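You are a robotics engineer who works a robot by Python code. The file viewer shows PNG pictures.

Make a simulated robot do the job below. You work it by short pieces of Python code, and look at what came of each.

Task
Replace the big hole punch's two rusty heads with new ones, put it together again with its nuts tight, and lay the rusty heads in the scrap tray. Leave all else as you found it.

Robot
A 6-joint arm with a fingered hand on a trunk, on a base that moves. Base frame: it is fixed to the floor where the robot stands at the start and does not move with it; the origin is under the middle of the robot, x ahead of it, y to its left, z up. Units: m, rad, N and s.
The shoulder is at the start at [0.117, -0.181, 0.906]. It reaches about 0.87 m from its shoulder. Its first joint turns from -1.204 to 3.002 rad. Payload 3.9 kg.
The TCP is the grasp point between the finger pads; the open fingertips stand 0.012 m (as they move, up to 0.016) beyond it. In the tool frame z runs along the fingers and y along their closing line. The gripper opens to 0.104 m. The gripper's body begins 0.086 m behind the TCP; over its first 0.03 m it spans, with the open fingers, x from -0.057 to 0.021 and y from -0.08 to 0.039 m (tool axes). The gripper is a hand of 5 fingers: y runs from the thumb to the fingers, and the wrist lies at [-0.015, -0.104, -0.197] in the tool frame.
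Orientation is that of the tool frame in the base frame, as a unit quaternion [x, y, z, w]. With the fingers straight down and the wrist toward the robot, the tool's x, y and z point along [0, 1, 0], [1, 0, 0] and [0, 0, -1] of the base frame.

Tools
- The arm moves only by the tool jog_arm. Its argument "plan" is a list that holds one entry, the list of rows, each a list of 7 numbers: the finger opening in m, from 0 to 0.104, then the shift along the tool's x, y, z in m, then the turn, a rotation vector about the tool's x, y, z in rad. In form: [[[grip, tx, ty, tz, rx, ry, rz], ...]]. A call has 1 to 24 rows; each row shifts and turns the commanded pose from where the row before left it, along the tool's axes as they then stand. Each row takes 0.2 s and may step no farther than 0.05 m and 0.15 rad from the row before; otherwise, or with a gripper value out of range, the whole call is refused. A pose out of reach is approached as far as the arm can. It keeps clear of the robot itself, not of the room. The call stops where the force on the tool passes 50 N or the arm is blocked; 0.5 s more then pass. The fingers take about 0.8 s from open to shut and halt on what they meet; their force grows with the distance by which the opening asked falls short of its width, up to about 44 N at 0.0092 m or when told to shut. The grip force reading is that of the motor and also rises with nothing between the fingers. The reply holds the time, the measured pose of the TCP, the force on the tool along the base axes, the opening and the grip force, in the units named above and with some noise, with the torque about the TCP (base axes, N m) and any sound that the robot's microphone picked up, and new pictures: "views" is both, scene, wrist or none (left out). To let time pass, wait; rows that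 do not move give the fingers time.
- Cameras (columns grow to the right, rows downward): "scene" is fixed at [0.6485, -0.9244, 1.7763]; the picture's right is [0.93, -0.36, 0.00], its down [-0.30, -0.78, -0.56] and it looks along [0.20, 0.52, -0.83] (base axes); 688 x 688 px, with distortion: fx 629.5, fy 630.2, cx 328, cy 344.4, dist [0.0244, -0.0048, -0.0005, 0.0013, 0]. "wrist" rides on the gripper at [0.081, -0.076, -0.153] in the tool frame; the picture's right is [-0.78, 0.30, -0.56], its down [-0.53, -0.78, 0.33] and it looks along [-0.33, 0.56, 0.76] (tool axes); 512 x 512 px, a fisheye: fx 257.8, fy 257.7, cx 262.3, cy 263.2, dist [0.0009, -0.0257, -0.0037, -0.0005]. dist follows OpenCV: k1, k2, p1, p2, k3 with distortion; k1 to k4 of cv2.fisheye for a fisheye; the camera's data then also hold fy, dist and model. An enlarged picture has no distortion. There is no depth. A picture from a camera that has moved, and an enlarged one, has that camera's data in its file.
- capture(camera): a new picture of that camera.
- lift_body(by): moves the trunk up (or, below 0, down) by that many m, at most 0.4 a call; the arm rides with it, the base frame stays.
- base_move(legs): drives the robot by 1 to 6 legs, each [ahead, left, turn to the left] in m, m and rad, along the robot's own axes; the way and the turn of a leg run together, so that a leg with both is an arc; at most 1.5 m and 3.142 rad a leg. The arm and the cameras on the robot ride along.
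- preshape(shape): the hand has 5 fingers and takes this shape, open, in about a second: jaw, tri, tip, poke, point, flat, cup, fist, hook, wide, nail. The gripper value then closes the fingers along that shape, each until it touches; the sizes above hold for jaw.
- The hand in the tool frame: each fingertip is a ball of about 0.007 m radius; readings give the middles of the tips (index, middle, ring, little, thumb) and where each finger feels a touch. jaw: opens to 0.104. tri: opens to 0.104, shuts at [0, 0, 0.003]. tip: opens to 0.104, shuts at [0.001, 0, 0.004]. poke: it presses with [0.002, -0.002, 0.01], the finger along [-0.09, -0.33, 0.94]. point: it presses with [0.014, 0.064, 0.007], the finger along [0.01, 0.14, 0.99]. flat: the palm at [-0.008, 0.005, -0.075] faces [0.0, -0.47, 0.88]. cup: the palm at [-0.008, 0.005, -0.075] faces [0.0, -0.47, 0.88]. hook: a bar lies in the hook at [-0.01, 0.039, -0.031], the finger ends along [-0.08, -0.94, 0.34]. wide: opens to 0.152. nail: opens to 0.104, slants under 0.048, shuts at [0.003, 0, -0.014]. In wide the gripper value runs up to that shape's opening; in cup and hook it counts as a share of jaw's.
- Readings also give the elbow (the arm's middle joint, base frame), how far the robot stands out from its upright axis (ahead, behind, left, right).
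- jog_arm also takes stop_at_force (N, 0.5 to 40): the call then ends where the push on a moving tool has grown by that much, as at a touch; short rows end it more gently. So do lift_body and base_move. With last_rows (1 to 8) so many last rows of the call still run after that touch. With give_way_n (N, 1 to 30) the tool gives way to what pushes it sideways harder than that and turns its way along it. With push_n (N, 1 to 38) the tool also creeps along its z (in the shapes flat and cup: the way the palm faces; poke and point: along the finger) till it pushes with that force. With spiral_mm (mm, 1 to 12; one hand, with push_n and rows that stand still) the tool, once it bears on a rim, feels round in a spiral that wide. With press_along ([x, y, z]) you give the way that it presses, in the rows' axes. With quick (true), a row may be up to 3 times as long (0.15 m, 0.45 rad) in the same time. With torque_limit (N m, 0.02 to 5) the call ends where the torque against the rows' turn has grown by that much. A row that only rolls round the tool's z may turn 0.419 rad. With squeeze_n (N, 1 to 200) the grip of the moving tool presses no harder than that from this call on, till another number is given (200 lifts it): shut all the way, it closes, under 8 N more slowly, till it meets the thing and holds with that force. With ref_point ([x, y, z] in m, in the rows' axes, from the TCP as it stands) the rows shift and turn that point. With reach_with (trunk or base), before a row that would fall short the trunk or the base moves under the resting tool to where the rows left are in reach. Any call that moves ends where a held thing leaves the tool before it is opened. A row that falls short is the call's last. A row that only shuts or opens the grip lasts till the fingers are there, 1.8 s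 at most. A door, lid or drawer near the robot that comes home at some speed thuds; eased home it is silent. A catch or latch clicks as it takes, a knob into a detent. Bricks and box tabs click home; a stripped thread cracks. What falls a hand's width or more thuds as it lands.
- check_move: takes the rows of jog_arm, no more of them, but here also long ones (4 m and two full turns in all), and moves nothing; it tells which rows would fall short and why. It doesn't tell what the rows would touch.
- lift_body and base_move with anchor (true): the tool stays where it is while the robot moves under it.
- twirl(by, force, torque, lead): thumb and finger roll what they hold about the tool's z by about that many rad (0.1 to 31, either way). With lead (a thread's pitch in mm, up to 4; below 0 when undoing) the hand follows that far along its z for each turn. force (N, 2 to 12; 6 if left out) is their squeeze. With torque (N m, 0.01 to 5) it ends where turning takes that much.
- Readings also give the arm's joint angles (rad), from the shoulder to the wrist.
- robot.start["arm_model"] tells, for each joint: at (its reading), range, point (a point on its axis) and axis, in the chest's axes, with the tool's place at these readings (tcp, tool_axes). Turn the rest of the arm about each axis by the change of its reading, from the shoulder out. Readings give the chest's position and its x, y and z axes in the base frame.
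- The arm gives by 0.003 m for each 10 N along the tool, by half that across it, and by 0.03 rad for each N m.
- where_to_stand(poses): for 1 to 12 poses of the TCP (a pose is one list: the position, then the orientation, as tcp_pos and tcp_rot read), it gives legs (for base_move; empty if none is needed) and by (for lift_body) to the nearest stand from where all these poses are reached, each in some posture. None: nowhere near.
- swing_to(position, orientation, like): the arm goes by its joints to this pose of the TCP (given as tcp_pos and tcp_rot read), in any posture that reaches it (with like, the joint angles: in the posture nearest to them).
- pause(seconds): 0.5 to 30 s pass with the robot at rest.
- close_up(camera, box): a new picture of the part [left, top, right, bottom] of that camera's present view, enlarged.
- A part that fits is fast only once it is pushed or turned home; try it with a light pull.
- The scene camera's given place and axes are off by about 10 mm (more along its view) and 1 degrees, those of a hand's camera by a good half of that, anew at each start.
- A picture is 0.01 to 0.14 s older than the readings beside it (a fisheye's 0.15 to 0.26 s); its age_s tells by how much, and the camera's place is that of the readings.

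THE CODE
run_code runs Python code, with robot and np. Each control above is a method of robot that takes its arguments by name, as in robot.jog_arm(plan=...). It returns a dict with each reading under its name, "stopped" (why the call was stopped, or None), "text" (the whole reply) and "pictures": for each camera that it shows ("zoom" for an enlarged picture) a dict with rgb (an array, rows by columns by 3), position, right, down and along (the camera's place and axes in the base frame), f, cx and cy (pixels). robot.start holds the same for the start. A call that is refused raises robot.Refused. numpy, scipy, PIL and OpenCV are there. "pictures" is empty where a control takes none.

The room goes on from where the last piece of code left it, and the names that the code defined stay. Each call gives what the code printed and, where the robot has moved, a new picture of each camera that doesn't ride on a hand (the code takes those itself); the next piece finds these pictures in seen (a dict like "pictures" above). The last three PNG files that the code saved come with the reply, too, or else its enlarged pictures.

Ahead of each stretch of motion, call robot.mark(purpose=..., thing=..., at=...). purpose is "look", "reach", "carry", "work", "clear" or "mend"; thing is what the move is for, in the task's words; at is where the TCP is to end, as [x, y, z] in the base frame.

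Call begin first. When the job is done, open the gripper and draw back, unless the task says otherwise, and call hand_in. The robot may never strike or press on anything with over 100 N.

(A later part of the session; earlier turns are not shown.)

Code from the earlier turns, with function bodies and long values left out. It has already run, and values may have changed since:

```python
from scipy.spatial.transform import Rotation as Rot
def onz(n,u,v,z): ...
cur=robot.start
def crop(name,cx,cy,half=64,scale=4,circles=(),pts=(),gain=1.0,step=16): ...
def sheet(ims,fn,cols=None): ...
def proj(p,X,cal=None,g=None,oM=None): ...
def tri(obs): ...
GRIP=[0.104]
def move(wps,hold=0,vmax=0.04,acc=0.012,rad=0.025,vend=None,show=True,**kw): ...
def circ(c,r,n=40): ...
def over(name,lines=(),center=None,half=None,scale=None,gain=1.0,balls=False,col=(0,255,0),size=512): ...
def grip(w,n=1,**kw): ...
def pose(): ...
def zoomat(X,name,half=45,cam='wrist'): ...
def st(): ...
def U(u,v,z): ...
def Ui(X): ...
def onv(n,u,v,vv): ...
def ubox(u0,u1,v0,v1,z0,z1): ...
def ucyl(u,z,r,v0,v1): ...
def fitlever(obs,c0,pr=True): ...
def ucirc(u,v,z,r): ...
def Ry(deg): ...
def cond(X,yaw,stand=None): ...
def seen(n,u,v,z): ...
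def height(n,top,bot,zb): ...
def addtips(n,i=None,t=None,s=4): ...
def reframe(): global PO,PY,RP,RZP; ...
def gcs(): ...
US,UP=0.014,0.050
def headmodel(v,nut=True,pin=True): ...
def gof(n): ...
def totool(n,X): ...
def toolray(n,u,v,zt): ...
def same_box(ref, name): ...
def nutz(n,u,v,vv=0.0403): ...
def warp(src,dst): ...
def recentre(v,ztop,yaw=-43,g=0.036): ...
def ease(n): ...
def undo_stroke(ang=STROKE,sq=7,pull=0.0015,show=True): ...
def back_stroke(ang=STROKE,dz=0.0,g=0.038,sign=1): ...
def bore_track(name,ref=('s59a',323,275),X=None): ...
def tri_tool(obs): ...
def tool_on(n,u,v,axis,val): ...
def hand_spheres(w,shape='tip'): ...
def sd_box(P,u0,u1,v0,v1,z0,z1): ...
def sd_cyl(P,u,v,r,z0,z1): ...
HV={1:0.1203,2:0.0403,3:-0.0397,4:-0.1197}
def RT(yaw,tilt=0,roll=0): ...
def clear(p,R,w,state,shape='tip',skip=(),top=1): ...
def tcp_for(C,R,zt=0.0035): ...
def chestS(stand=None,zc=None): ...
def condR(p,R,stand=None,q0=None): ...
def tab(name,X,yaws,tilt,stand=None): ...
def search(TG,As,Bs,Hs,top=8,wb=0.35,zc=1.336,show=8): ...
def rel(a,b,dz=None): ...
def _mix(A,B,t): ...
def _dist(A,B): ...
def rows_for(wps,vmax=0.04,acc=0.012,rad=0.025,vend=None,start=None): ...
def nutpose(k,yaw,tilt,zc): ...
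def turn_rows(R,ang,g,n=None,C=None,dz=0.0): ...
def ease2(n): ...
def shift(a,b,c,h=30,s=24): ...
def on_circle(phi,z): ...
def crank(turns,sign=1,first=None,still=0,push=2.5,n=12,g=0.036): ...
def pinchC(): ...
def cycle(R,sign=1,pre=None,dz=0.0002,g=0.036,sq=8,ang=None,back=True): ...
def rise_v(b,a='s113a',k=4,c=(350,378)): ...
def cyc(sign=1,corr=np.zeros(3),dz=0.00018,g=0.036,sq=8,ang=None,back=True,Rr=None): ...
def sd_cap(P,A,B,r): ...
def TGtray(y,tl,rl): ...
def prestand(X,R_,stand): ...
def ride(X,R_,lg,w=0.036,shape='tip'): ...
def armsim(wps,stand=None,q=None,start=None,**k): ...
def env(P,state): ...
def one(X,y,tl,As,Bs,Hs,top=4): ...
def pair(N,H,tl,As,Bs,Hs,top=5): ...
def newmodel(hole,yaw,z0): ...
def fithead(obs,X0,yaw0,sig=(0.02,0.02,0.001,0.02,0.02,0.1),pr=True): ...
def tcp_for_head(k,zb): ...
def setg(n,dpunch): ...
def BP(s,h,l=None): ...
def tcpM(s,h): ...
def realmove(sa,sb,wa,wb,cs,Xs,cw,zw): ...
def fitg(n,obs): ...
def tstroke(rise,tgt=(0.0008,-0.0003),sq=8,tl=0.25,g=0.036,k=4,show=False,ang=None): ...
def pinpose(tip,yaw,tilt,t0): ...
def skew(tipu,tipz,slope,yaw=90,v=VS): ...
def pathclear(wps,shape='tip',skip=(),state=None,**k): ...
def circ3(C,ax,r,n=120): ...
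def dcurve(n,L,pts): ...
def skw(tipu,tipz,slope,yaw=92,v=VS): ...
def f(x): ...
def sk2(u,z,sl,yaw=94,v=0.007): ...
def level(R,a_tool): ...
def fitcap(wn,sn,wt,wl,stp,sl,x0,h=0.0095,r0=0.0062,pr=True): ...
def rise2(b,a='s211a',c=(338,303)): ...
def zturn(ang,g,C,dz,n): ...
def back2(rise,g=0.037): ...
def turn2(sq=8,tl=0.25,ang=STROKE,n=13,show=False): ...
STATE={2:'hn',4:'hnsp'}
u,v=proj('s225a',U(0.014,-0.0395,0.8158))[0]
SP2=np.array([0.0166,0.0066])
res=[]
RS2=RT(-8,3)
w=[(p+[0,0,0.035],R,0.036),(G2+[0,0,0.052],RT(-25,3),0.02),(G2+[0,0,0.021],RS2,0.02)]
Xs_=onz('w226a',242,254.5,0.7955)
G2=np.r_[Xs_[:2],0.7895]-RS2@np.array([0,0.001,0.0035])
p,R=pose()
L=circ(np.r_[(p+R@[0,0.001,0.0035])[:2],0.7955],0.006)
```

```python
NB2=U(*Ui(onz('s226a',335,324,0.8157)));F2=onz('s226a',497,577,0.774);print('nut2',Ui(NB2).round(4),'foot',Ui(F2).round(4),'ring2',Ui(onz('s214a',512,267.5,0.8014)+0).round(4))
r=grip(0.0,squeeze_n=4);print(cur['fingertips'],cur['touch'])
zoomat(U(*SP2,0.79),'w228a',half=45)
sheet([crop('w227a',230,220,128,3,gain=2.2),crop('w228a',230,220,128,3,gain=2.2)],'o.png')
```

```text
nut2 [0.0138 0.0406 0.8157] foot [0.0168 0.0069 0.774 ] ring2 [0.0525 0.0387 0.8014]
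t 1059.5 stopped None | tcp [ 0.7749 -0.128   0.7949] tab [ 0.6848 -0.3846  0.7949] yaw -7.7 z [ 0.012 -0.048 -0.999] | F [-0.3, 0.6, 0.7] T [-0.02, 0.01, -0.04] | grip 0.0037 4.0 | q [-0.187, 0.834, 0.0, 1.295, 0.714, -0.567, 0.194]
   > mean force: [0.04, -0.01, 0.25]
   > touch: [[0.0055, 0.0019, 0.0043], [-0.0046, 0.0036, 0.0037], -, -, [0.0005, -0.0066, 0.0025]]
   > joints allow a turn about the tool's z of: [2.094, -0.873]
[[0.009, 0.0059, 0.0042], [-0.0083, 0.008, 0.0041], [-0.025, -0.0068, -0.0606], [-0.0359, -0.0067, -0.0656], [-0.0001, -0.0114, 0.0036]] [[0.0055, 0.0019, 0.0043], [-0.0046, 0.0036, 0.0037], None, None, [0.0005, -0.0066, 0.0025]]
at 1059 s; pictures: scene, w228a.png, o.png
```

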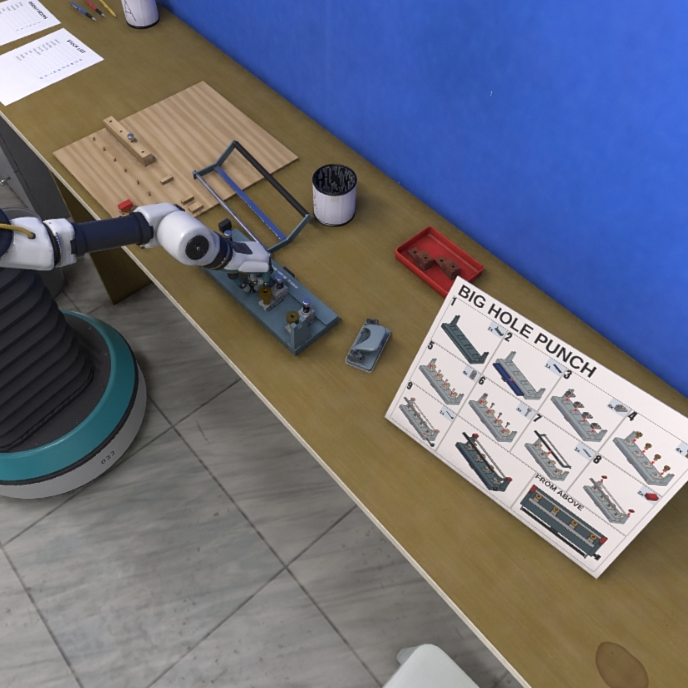

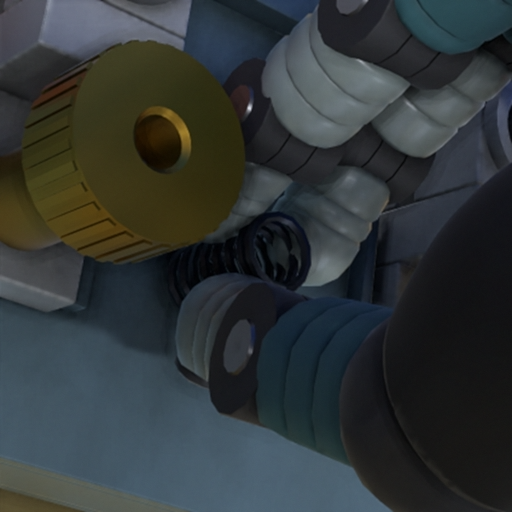

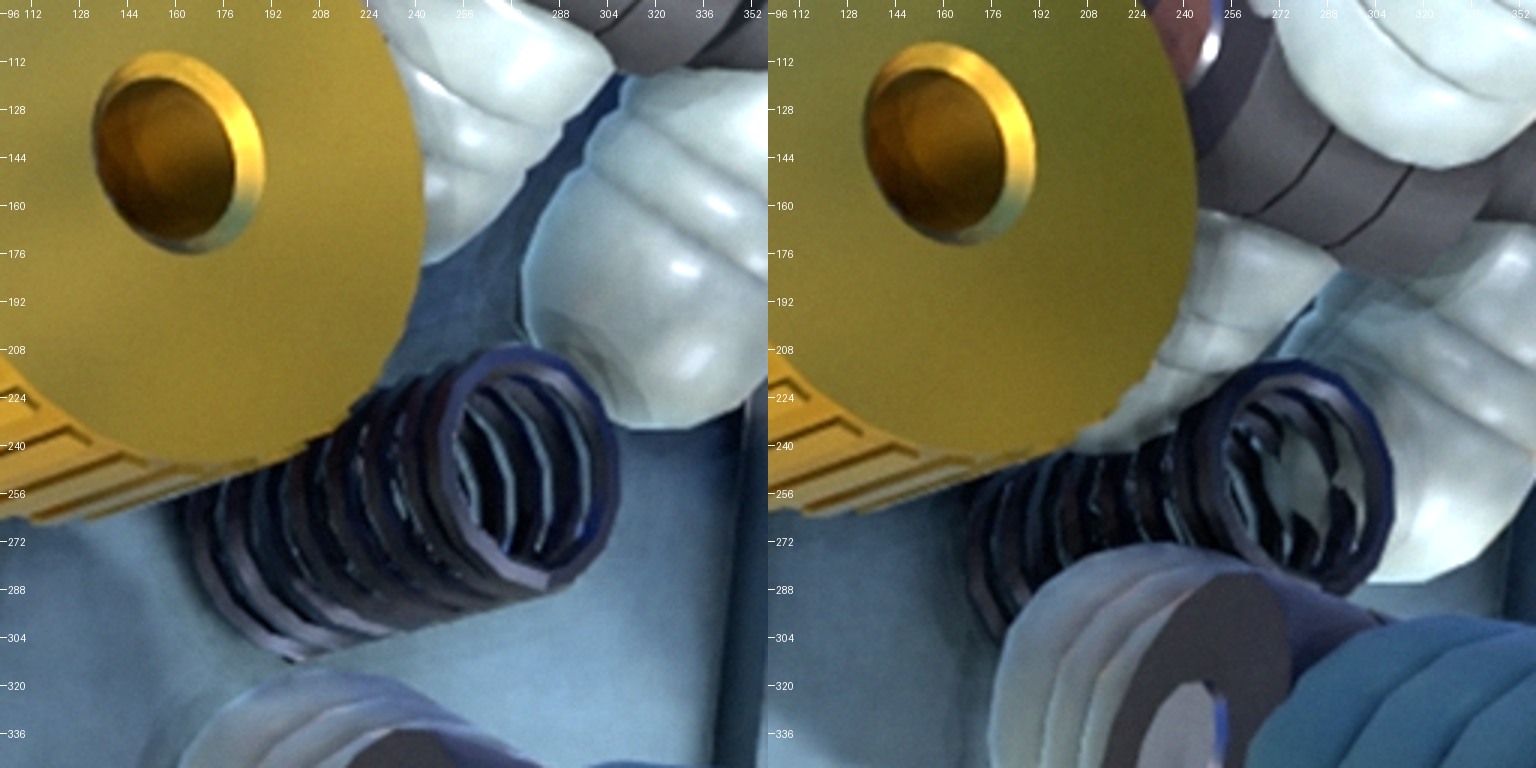

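```python
import linecache, inspect
st()
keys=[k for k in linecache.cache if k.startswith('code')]
keys.sort(key=lambda k:int(k[4:]) if k[4:].isdigit() else -1)
print(keys[-5:])
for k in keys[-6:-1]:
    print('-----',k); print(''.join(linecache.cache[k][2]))
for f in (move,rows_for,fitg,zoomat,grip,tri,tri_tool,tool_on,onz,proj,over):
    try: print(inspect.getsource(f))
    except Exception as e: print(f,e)
```

```text
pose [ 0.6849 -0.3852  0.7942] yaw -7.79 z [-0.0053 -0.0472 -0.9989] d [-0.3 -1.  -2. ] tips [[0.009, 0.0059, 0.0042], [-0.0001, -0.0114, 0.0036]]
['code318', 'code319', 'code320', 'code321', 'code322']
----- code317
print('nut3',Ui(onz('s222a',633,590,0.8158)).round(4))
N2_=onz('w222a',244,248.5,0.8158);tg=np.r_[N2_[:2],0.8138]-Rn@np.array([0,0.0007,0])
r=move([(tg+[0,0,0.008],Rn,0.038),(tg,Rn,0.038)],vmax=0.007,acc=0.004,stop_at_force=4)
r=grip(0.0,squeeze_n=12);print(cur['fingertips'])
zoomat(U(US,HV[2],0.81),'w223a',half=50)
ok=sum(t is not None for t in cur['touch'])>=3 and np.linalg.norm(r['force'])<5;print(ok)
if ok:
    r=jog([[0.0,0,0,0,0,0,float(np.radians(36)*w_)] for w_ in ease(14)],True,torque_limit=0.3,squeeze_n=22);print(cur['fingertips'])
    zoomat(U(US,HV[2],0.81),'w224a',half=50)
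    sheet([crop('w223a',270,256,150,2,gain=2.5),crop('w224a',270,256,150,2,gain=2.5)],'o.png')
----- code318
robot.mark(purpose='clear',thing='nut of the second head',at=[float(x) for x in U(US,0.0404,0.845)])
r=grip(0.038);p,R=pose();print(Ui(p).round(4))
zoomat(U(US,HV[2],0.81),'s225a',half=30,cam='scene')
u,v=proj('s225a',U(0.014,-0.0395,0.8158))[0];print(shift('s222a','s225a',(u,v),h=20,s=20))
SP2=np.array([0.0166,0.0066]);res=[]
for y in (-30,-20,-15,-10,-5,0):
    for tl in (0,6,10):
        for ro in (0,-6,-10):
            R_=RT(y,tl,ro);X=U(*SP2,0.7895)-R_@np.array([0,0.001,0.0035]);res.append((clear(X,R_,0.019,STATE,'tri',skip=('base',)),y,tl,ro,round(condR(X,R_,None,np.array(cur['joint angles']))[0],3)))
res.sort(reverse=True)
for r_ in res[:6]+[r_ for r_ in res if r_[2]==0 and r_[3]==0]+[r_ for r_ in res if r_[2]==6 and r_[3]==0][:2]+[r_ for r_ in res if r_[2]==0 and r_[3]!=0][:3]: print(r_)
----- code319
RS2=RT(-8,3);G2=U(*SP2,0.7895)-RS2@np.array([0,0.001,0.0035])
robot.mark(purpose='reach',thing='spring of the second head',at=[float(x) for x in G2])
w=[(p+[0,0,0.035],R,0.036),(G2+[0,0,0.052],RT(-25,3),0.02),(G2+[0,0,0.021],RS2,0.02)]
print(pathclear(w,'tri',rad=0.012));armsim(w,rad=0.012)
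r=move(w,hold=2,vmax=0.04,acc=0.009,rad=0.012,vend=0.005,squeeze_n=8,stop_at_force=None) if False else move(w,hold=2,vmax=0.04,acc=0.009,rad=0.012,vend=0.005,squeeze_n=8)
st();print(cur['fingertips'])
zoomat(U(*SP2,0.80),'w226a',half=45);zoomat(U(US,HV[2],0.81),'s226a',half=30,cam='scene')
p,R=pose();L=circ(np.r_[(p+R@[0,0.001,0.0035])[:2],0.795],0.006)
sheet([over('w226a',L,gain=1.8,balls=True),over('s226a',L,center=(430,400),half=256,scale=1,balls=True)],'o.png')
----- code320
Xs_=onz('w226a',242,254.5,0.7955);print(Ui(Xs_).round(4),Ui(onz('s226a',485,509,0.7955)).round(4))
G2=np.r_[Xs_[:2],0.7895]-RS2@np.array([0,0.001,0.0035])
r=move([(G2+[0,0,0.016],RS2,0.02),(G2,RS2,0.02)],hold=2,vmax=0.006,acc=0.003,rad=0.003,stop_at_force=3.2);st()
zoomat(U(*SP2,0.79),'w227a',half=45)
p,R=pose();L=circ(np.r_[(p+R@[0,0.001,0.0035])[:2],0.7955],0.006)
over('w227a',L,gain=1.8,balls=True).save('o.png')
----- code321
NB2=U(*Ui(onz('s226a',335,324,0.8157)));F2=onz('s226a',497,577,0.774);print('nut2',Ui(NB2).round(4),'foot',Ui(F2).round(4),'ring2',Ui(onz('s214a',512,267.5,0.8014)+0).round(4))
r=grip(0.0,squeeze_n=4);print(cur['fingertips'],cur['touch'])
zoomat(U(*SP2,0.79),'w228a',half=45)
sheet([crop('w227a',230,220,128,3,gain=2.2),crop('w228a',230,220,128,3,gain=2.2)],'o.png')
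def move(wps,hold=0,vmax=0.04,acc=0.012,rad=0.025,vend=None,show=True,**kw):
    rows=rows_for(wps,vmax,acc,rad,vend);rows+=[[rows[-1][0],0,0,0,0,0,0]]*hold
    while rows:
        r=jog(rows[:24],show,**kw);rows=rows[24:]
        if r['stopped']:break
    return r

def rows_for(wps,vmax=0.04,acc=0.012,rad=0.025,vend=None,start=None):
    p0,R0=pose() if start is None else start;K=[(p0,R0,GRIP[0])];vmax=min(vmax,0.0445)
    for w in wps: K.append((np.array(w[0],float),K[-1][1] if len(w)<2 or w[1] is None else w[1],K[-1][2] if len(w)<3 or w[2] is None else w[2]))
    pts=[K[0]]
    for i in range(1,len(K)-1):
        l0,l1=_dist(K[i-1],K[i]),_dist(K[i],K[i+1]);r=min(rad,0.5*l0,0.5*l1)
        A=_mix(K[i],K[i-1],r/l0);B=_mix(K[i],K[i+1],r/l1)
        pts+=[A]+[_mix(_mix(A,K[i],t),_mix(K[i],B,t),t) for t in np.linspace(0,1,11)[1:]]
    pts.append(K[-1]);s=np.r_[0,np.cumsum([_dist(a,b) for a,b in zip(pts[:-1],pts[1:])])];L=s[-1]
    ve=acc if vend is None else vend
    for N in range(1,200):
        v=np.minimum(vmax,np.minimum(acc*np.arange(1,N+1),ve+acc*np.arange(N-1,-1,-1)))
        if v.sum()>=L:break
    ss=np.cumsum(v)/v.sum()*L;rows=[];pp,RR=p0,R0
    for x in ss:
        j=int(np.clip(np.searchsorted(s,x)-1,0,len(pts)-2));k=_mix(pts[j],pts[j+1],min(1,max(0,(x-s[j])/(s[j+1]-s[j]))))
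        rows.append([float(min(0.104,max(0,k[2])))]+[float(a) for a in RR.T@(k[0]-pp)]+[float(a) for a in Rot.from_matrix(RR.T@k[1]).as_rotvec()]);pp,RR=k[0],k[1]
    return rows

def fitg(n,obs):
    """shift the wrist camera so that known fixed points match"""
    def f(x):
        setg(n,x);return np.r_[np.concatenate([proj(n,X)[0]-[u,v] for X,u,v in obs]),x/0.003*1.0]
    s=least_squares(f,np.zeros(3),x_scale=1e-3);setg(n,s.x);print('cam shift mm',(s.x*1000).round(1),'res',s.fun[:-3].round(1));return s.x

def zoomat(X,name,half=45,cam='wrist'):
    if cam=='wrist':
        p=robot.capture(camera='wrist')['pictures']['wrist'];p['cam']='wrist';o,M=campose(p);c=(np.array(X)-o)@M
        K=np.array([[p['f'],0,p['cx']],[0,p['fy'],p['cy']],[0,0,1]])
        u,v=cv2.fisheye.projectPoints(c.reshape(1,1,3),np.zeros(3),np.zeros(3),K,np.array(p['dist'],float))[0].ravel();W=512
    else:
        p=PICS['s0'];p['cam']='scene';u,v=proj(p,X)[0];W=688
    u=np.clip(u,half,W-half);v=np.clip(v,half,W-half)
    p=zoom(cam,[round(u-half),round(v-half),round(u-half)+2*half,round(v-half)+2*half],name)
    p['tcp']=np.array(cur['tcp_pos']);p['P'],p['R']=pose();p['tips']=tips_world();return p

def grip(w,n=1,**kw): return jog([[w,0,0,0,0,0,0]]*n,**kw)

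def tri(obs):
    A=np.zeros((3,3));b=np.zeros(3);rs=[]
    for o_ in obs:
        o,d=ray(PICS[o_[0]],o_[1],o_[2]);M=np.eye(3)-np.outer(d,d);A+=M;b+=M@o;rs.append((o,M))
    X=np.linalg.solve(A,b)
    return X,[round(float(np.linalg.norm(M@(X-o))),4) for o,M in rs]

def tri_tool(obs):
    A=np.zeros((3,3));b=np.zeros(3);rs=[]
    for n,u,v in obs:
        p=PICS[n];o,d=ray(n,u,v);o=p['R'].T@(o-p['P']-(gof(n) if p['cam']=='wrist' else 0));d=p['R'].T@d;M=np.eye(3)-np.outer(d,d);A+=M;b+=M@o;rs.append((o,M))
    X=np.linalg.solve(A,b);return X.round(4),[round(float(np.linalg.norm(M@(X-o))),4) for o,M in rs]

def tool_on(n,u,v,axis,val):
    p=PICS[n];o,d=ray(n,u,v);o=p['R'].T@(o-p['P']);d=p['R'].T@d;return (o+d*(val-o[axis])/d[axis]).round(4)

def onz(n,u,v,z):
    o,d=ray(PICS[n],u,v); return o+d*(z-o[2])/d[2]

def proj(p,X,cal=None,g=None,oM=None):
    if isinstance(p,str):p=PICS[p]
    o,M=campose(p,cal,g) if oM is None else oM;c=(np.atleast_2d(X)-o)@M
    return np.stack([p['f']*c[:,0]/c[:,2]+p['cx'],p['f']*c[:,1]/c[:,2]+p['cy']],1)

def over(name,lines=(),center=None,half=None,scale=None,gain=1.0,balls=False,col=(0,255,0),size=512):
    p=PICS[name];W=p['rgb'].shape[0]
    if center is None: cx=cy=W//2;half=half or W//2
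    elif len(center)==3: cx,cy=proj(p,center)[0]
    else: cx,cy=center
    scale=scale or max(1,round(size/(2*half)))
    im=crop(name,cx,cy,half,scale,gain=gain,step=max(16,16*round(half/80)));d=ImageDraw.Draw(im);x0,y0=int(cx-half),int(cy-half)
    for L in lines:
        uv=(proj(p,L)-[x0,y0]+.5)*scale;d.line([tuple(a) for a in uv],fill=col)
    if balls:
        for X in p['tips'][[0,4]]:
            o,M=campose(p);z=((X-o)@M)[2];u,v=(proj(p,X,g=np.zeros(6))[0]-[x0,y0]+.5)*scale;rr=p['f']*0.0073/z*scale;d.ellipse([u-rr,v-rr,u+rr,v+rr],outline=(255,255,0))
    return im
at 1059 s; pictures: none, as the robot has not moved
```

```python
import re
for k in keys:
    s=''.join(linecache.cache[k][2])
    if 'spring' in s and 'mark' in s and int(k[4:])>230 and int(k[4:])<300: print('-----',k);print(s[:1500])
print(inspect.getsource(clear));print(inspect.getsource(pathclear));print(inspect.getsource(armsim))
zoomat(U(0.035,0.025,0.80),'s229a',half=30,cam='scene')
sheet([over('w228a',[],gain=1.8),over('s229a',[],gain=1.0)],'o.png')
```

```text
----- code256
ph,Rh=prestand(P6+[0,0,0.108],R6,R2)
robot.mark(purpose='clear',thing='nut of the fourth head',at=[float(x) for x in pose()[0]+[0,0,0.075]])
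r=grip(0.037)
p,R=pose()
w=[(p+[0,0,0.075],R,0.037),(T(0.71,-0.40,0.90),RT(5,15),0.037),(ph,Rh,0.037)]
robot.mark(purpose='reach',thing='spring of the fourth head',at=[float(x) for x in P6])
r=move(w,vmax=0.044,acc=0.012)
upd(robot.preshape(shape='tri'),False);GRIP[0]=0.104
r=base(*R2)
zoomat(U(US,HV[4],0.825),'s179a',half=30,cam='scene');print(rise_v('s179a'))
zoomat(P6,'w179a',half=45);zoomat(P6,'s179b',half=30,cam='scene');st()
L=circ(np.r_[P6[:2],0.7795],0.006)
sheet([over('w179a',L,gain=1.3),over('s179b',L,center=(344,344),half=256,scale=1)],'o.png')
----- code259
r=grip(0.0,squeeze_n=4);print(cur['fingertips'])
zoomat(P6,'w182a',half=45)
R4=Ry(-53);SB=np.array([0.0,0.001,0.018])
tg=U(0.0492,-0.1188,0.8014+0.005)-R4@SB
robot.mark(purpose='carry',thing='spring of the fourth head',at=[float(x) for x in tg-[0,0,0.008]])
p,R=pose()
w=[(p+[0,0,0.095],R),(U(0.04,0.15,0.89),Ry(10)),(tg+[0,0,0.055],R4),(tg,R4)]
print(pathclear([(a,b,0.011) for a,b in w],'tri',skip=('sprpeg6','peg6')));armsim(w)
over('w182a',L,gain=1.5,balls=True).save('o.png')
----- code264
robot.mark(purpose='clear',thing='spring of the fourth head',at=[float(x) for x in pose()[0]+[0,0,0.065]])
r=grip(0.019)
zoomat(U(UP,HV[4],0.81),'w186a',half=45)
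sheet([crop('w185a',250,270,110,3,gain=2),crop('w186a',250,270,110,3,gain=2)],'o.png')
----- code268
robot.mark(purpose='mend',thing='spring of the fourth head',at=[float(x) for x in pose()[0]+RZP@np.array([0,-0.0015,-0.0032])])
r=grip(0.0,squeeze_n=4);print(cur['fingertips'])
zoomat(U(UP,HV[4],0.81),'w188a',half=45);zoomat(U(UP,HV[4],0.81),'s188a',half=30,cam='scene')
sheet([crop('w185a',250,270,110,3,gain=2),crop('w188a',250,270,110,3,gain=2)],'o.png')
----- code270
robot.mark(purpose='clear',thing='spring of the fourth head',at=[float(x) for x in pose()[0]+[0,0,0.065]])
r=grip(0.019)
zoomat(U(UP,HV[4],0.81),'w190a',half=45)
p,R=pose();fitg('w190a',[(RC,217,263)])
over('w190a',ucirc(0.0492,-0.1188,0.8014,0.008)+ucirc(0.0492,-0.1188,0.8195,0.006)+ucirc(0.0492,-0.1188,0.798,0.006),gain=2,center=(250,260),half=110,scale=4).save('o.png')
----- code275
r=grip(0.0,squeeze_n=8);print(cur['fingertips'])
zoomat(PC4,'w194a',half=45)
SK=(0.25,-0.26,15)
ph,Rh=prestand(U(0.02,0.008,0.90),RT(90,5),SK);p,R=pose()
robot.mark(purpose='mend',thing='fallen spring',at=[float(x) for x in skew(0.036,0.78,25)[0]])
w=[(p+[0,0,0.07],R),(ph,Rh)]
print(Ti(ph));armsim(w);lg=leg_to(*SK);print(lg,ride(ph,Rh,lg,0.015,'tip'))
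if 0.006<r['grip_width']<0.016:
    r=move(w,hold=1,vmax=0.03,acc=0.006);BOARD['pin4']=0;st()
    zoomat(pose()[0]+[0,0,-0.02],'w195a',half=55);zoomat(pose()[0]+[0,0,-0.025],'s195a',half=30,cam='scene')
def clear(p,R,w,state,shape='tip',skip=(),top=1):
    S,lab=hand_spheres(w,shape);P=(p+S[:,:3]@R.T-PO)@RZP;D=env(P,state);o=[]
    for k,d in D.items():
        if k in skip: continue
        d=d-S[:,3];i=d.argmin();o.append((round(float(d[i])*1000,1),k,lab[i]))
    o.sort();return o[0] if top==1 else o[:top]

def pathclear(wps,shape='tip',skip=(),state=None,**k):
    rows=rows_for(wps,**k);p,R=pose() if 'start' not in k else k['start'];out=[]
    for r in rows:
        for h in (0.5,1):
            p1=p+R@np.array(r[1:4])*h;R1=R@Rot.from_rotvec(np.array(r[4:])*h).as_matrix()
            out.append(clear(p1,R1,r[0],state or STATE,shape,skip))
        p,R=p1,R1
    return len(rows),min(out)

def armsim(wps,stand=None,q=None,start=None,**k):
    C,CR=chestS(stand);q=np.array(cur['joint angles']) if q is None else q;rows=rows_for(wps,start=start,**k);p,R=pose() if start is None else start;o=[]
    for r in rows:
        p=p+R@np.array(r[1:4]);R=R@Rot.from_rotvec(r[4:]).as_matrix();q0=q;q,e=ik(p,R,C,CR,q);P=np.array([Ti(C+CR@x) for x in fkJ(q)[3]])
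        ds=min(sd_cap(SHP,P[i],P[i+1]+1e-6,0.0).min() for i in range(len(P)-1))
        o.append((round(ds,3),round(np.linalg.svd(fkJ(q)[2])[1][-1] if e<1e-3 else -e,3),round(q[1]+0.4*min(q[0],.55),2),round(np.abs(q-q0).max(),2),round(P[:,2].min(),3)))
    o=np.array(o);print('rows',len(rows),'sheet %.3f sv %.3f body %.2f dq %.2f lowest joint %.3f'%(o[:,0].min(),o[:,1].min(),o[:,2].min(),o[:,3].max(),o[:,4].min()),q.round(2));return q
at 1059 s; pictures: s229a.png, o.png
```

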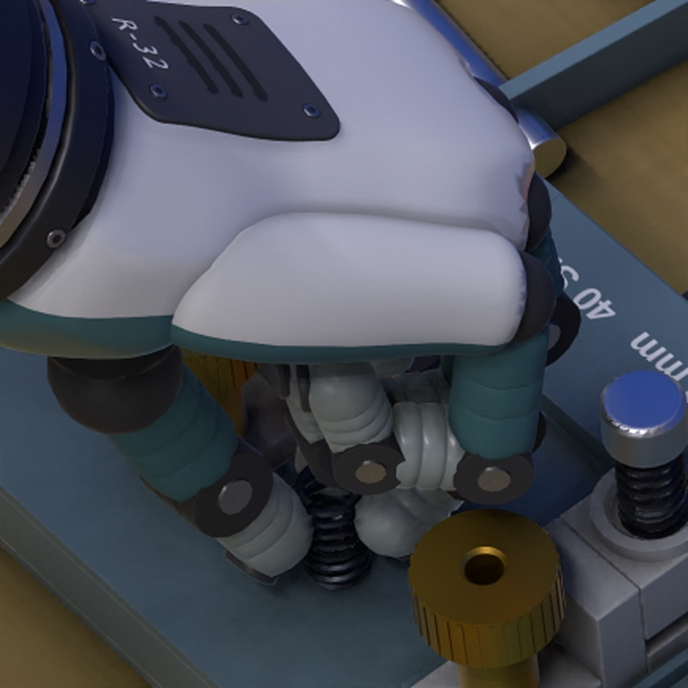

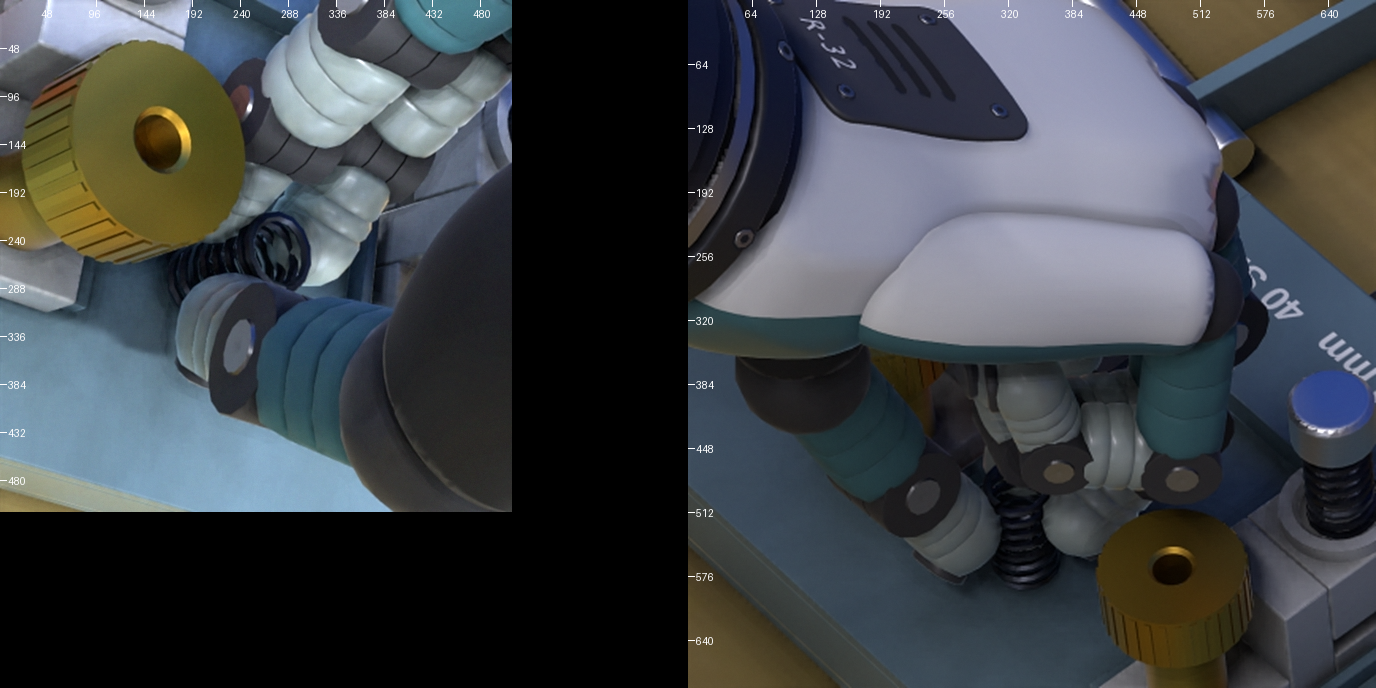

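```python
p,R=pose()
Fs=onz('s229a',336,564,0.774);print('foot scene',Ui(Fs).round(4),'tool',(R.T@(Fs-p)).round(4))
print('nut3',Ui(onz('s229a',484.5,567,0.8158)).round(4))
fitg('w228a',[(NB2,162,139.5)])
Ft=onz('w228a',279,252,0.7955);Ff=onz('w228a',198,281,0.774);print(Ui(Ft).round(4),Ui(Ff).round(4),(R.T@(Ft-p)).round(4),(R.T@(Ff-p)).round(4))
print(cur['fingertips'],cur['grip_width'])
SB=np.array([0.0,0.0,0.020])
for y in range(-100,101,10):
    R_=RT(y,3);X=U(0.0506,0.0414,0.798)-R_@SB
    print(y,clear(X,R_,0.019,STATE,'tri',top=2),round(condR(X,R_,None,np.array(cur['joint angles']))[0],3))
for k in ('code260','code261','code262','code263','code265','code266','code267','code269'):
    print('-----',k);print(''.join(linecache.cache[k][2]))
```

```text
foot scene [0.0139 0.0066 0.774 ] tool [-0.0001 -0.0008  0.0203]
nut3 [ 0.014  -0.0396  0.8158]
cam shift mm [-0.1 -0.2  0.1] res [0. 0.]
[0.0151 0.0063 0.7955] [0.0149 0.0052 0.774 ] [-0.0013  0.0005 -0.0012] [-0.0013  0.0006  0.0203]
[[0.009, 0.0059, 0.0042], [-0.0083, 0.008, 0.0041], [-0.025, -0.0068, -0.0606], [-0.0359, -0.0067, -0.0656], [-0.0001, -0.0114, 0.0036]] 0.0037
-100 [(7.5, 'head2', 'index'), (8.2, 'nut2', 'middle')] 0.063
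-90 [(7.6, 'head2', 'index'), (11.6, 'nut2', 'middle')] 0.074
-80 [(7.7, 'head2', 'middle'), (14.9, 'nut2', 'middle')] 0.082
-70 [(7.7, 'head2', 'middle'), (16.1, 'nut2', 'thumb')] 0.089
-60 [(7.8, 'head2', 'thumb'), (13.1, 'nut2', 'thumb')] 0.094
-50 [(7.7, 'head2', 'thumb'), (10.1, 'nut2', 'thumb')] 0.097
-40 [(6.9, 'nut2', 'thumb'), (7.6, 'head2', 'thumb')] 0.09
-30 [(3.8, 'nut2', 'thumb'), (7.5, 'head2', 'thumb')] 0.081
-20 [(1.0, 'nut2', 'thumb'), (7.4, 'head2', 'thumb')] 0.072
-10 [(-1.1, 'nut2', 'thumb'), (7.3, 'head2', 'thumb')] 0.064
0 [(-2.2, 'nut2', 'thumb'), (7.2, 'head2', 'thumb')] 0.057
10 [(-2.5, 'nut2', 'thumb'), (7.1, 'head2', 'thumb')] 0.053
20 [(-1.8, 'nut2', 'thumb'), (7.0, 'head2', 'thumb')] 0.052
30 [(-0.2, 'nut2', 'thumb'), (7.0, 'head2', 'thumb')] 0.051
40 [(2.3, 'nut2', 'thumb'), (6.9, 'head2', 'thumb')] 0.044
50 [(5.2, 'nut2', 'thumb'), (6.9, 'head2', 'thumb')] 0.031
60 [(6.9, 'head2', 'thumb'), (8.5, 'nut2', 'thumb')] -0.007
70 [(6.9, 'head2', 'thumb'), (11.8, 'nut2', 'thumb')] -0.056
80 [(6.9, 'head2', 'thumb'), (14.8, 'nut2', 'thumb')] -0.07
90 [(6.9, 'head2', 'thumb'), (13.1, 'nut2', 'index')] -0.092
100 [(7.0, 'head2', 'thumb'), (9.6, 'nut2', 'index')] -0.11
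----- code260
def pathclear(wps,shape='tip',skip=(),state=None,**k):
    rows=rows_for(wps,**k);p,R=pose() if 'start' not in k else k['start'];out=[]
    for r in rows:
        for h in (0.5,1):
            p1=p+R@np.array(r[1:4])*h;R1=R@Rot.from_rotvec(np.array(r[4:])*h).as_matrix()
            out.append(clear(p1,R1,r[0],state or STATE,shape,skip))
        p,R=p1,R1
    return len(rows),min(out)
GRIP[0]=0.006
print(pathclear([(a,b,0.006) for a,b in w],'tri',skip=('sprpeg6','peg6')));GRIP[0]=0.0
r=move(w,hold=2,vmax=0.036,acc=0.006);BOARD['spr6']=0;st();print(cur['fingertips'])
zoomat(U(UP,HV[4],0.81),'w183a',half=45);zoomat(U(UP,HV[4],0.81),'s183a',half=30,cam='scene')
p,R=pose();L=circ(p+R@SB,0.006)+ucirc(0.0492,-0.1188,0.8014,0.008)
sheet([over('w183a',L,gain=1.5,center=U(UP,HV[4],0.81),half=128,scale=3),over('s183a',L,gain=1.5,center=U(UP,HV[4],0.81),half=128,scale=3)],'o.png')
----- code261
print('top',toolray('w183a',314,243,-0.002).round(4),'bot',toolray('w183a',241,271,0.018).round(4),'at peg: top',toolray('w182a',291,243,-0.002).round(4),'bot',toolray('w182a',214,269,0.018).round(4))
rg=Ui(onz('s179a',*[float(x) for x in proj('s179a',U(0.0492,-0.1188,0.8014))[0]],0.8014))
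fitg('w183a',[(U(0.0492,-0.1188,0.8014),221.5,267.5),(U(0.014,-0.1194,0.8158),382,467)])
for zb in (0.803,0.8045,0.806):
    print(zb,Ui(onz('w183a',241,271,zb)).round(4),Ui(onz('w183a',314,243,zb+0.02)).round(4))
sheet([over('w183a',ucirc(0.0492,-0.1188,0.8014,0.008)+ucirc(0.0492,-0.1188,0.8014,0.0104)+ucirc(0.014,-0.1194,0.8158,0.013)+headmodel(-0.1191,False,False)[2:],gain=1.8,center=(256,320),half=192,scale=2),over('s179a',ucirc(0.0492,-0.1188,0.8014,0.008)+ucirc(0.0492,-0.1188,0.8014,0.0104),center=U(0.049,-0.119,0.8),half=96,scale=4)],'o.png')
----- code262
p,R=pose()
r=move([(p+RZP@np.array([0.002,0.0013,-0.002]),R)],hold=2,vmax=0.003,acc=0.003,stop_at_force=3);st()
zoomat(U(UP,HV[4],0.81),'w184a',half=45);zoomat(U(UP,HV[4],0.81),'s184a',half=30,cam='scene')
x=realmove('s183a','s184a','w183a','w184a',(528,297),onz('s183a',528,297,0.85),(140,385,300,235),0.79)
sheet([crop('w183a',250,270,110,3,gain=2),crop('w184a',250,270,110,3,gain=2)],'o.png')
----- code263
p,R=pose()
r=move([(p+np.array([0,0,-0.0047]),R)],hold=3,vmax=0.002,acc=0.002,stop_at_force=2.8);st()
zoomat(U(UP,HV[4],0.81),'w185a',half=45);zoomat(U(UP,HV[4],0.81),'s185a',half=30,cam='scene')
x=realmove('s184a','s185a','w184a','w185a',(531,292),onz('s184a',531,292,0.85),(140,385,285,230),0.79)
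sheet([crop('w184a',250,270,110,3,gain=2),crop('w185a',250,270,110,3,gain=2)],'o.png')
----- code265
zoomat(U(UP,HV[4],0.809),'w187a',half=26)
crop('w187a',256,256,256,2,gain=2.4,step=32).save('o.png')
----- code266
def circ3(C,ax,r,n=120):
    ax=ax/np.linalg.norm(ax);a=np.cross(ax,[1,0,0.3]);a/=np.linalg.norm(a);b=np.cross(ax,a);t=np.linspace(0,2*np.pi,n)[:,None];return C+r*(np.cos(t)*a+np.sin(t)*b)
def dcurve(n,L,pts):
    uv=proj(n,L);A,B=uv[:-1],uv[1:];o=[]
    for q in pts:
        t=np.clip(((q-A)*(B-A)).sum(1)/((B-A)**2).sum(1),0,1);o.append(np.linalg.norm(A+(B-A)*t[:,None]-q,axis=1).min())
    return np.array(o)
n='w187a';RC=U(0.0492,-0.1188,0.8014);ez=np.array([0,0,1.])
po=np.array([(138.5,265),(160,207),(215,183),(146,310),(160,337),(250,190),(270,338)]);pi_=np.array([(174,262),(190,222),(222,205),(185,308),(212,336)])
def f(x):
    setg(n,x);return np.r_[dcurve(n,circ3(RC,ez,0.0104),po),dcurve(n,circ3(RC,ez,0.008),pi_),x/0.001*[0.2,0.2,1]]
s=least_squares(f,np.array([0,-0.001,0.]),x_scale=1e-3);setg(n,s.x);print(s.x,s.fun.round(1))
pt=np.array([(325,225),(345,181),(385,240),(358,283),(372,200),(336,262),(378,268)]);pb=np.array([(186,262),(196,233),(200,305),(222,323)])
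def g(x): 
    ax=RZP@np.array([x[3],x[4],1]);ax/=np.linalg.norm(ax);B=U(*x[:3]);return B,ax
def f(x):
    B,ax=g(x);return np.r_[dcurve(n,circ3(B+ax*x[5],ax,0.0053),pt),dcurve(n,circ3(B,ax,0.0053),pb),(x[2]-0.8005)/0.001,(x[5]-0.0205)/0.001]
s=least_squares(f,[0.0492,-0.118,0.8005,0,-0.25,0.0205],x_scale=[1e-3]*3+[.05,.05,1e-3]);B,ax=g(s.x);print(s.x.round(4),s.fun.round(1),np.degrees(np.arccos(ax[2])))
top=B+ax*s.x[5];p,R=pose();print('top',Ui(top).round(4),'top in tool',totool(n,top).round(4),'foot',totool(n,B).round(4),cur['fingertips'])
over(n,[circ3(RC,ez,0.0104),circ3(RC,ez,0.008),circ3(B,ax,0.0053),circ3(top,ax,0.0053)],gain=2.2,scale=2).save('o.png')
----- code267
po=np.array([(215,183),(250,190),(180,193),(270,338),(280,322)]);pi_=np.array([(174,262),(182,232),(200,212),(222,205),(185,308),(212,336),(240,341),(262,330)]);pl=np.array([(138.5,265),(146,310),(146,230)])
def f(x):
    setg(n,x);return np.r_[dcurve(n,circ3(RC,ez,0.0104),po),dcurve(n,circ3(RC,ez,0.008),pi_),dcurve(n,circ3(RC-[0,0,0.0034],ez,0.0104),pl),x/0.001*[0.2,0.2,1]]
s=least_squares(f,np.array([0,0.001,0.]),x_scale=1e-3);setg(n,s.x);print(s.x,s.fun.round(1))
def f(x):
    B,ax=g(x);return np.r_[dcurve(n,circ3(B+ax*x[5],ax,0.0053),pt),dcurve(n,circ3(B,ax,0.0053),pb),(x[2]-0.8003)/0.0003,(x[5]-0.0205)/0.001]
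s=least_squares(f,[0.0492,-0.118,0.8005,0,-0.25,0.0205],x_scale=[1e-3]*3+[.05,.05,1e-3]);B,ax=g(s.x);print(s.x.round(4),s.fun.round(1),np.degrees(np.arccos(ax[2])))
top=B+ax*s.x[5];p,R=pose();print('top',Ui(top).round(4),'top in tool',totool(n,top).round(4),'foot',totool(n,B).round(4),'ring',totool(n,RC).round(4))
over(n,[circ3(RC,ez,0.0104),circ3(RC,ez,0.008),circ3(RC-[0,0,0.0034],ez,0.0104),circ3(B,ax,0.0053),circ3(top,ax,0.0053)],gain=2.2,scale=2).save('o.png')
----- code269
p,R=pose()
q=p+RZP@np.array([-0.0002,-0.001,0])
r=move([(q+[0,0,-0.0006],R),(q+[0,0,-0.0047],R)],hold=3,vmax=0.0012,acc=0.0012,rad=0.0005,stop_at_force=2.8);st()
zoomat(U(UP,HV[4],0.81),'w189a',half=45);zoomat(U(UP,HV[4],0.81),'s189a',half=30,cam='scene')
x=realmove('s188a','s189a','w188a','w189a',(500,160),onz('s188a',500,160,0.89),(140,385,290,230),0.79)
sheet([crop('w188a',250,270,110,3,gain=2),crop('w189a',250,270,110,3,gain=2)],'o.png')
at 1059 s; pictures: none, as the robot has not moved
```

```python
SB=np.array([-0.0006,-0.0002,0.0203]);R2S=RT(-42,3);RC2=U(0.0506,0.0414,0.8014)
p,R=pose()
tg=RC2+[0,0,0.003]-R2S@SB
w=[(p+[0,0,0.040],R),(tg+[0,0,0.018],R2S),(tg,R2S)]
GRIP[0]=0.006;print(pathclear([(a,b,0.006) for a,b in w],'tri',skip=('base',),rad=0.012));GRIP[0]=0.0
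armsim(w,rad=0.012)
# spring foot path
rows=rows_for(w,0.02,0.005,0.012,0.003);pp,RR=p,R
for r_ in rows:
    pp=pp+RR@np.array(r_[1:4]);RR=RR@Rot.from_rotvec(r_[4:]).as_matrix();print(Ui(pp+RR@SB).round(4),end=' ')
```

```text
(9, (7.7, 'head2', 'index'))
rows 9 sheet 0.407 sv 0.050 body 0.63 dq 0.19 lowest joint 0.958 [ 0.01  0.63  0.    1.34  0.08 -1.01  0.96]
[0.0143 0.0061 0.7789] [0.0143 0.0061 0.7886] [0.0143 0.0061 0.8033] [0.0173 0.0089 0.8147] [0.0212 0.0128 0.8156] [0.0252 0.0166 0.8165] [0.0291 0.0205 0.8174] [0.0331 0.0243 0.8183] [0.0371 0.0282 0.8193] [0.041  0.032  0.8202] [0.045  0.0359 0.8211] [0.0486 0.0394 0.8219] [0.0506 0.0414 0.8152] [0.0506 0.0414 0.8073] [0.0506 0.0414 0.8044]
at 1059 s; pictures: none, as the robot has not moved
```

```python
robot.mark(purpose='carry',thing='spring of the second head',at=[float(x) for x in tg-[0,0,0.0064]])
w=[(p+[0,0,0.046],R),(tg+[0,0,0.020],R2S),(tg,R2S)]
r=move(w,hold=2,vmax=0.018,acc=0.004,rad=0.012,vend=0.003);st();print(cur['fingertips'],cur['touch'])
zoomat(U(UP,HV[2],0.81),'w230a',half=45);zoomat(U(UP-0.01,HV[2],0.81),'s230a',half=30,cam='scene')
p,R=pose();L=circ(p+R@SB,0.006)+ucirc(0.0506,0.0414,0.8014,0.008)
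sheet([over('w230a',L,gain=1.8,center=U(UP,HV[2],0.81),half=128,scale=3),over('s230a',L,gain=1.5,center=U(UP,HV[2],0.81),half=128,scale=3)],'o.png')
```

```text
t 1063.4 stopped None | tcp [ 0.7961 -0.0801  0.824 ] tab [ 0.7211 -0.3468  0.824 ] yaw -42.0 z [-0.023 -0.052 -0.998] | F [0.1, -0.3, 0.2] T [0.0, -0.01, -0.04] | grip 0.0038 3.8 | q [0.005, 0.634, 0.0, 1.351, 0.079, -1.012, 0.965]
   > mean force: [-0.11, -0.22, -0.14]
   > touch: [[0.0046, 0.002, 0.0029], [-0.0052, 0.0038, 0.0036], -, -, [-0.0002, -0.0063, 0.0031]]
   > joints allow a turn about the tool's z of: [1.396, -1.571]
pose [ 0.721  -0.3476  0.8238] yaw -41.99 z [-0.04   -0.0412 -0.9984] d [-1.2 -0.1 -1.7] tips [[0.009, 0.0059, 0.0042], [-0.0001, -0.0114, 0.0036]]
[[0.009, 0.0059, 0.0042], [-0.0083, 0.008, 0.0041], [-0.0248, -0.0067, -0.0618], [-0.0364, -0.0068, -0.0682], [-0.0001, -0.0114, 0.0036]] [[0.0046, 0.002, 0.0029], [-0.0052, 0.0038, 0.0036], None, None, [-0.0002, -0.0063, 0.0031]]
at 1063 s; pictures: scene, w230a.png, s230a.png, o.png
```

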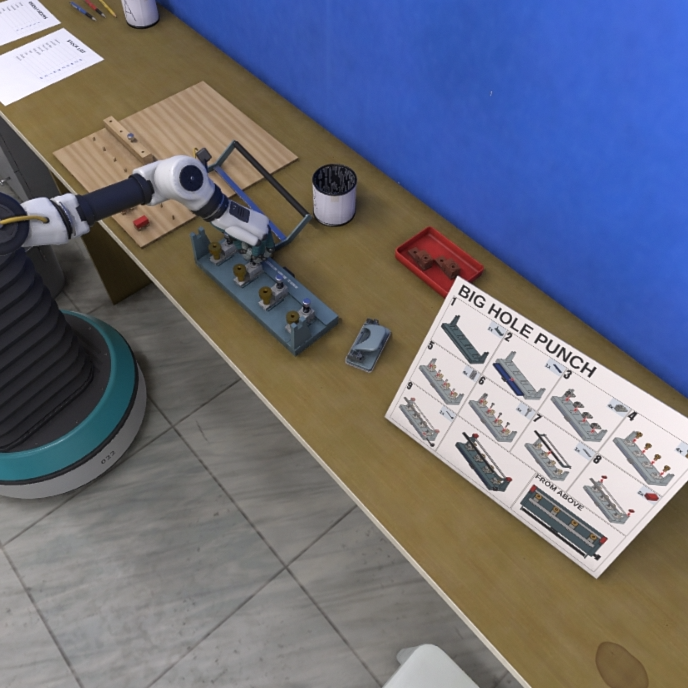

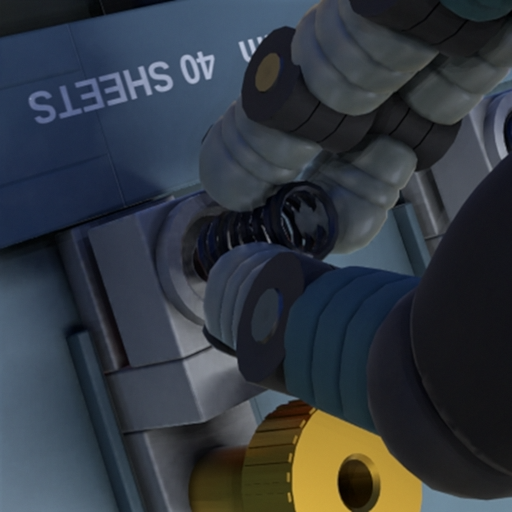

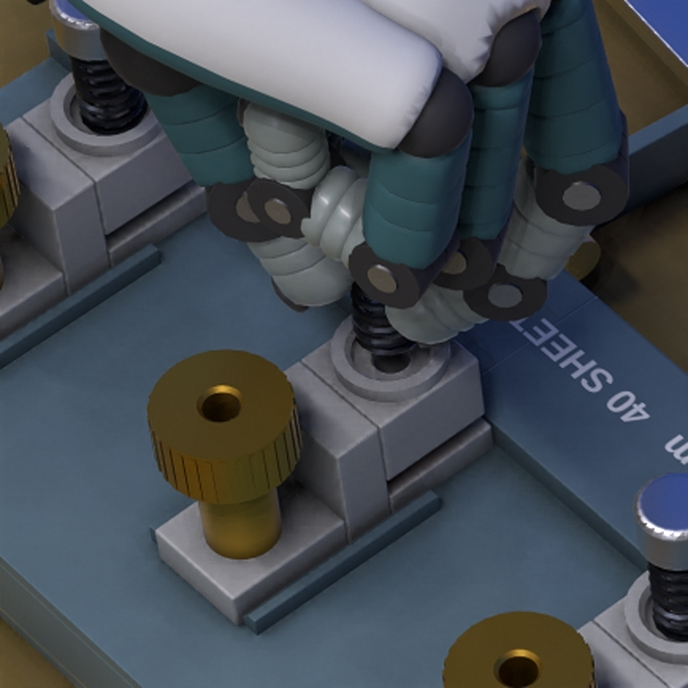

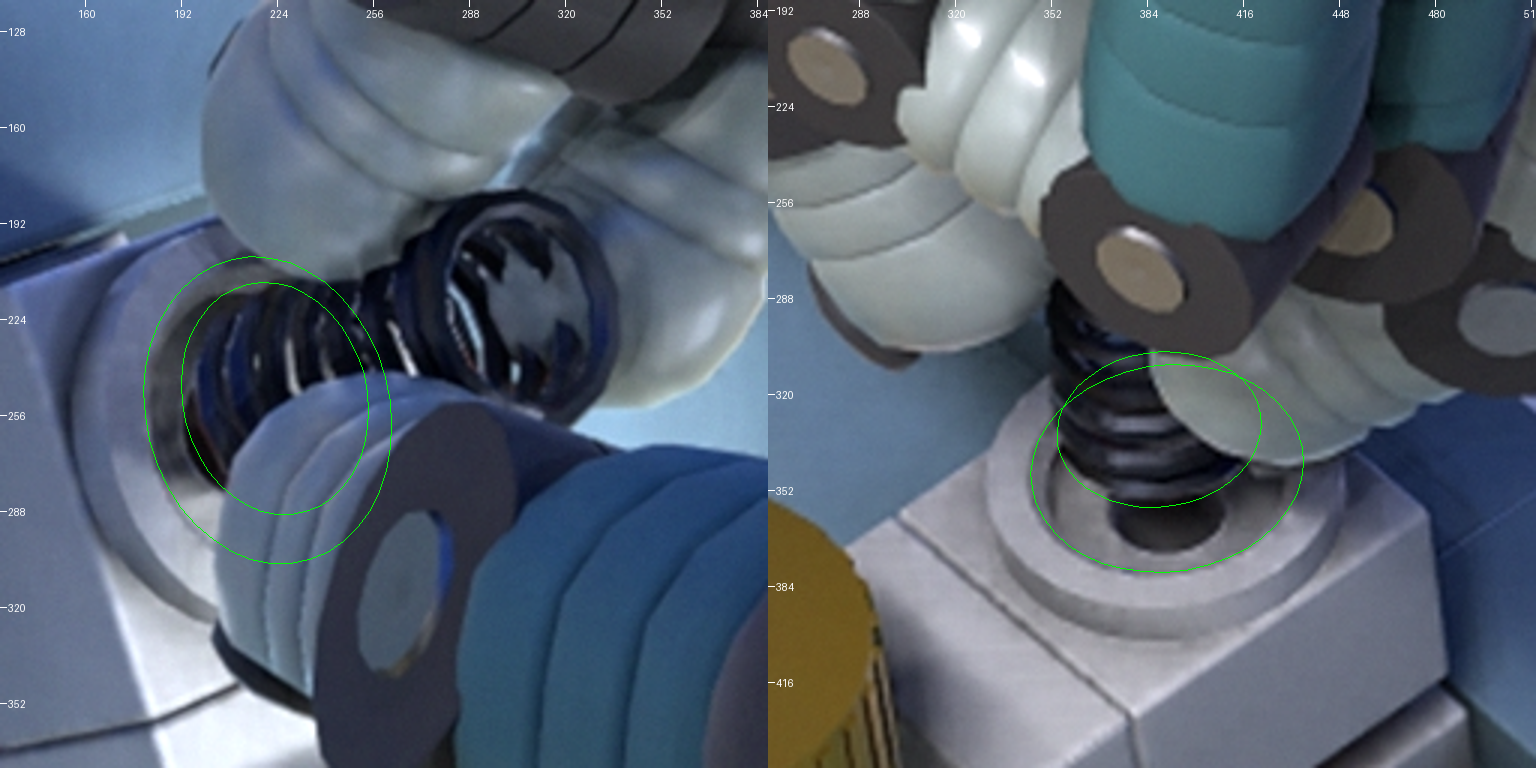

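```python
zoomat(U(UP,HV[2],0.806),'w231a',half=28);zoomat(U(UP,HV[2],0.804),'s231a',half=12,cam='scene')
sheet([crop('w231a',256,256,192,2,gain=2.6,step=32),crop('s231a',344,344,192,2,gain=1.6,step=32)],'o.png')
```

```text
at 1063 s; pictures: w231a.png, s231a.png, o.png
```

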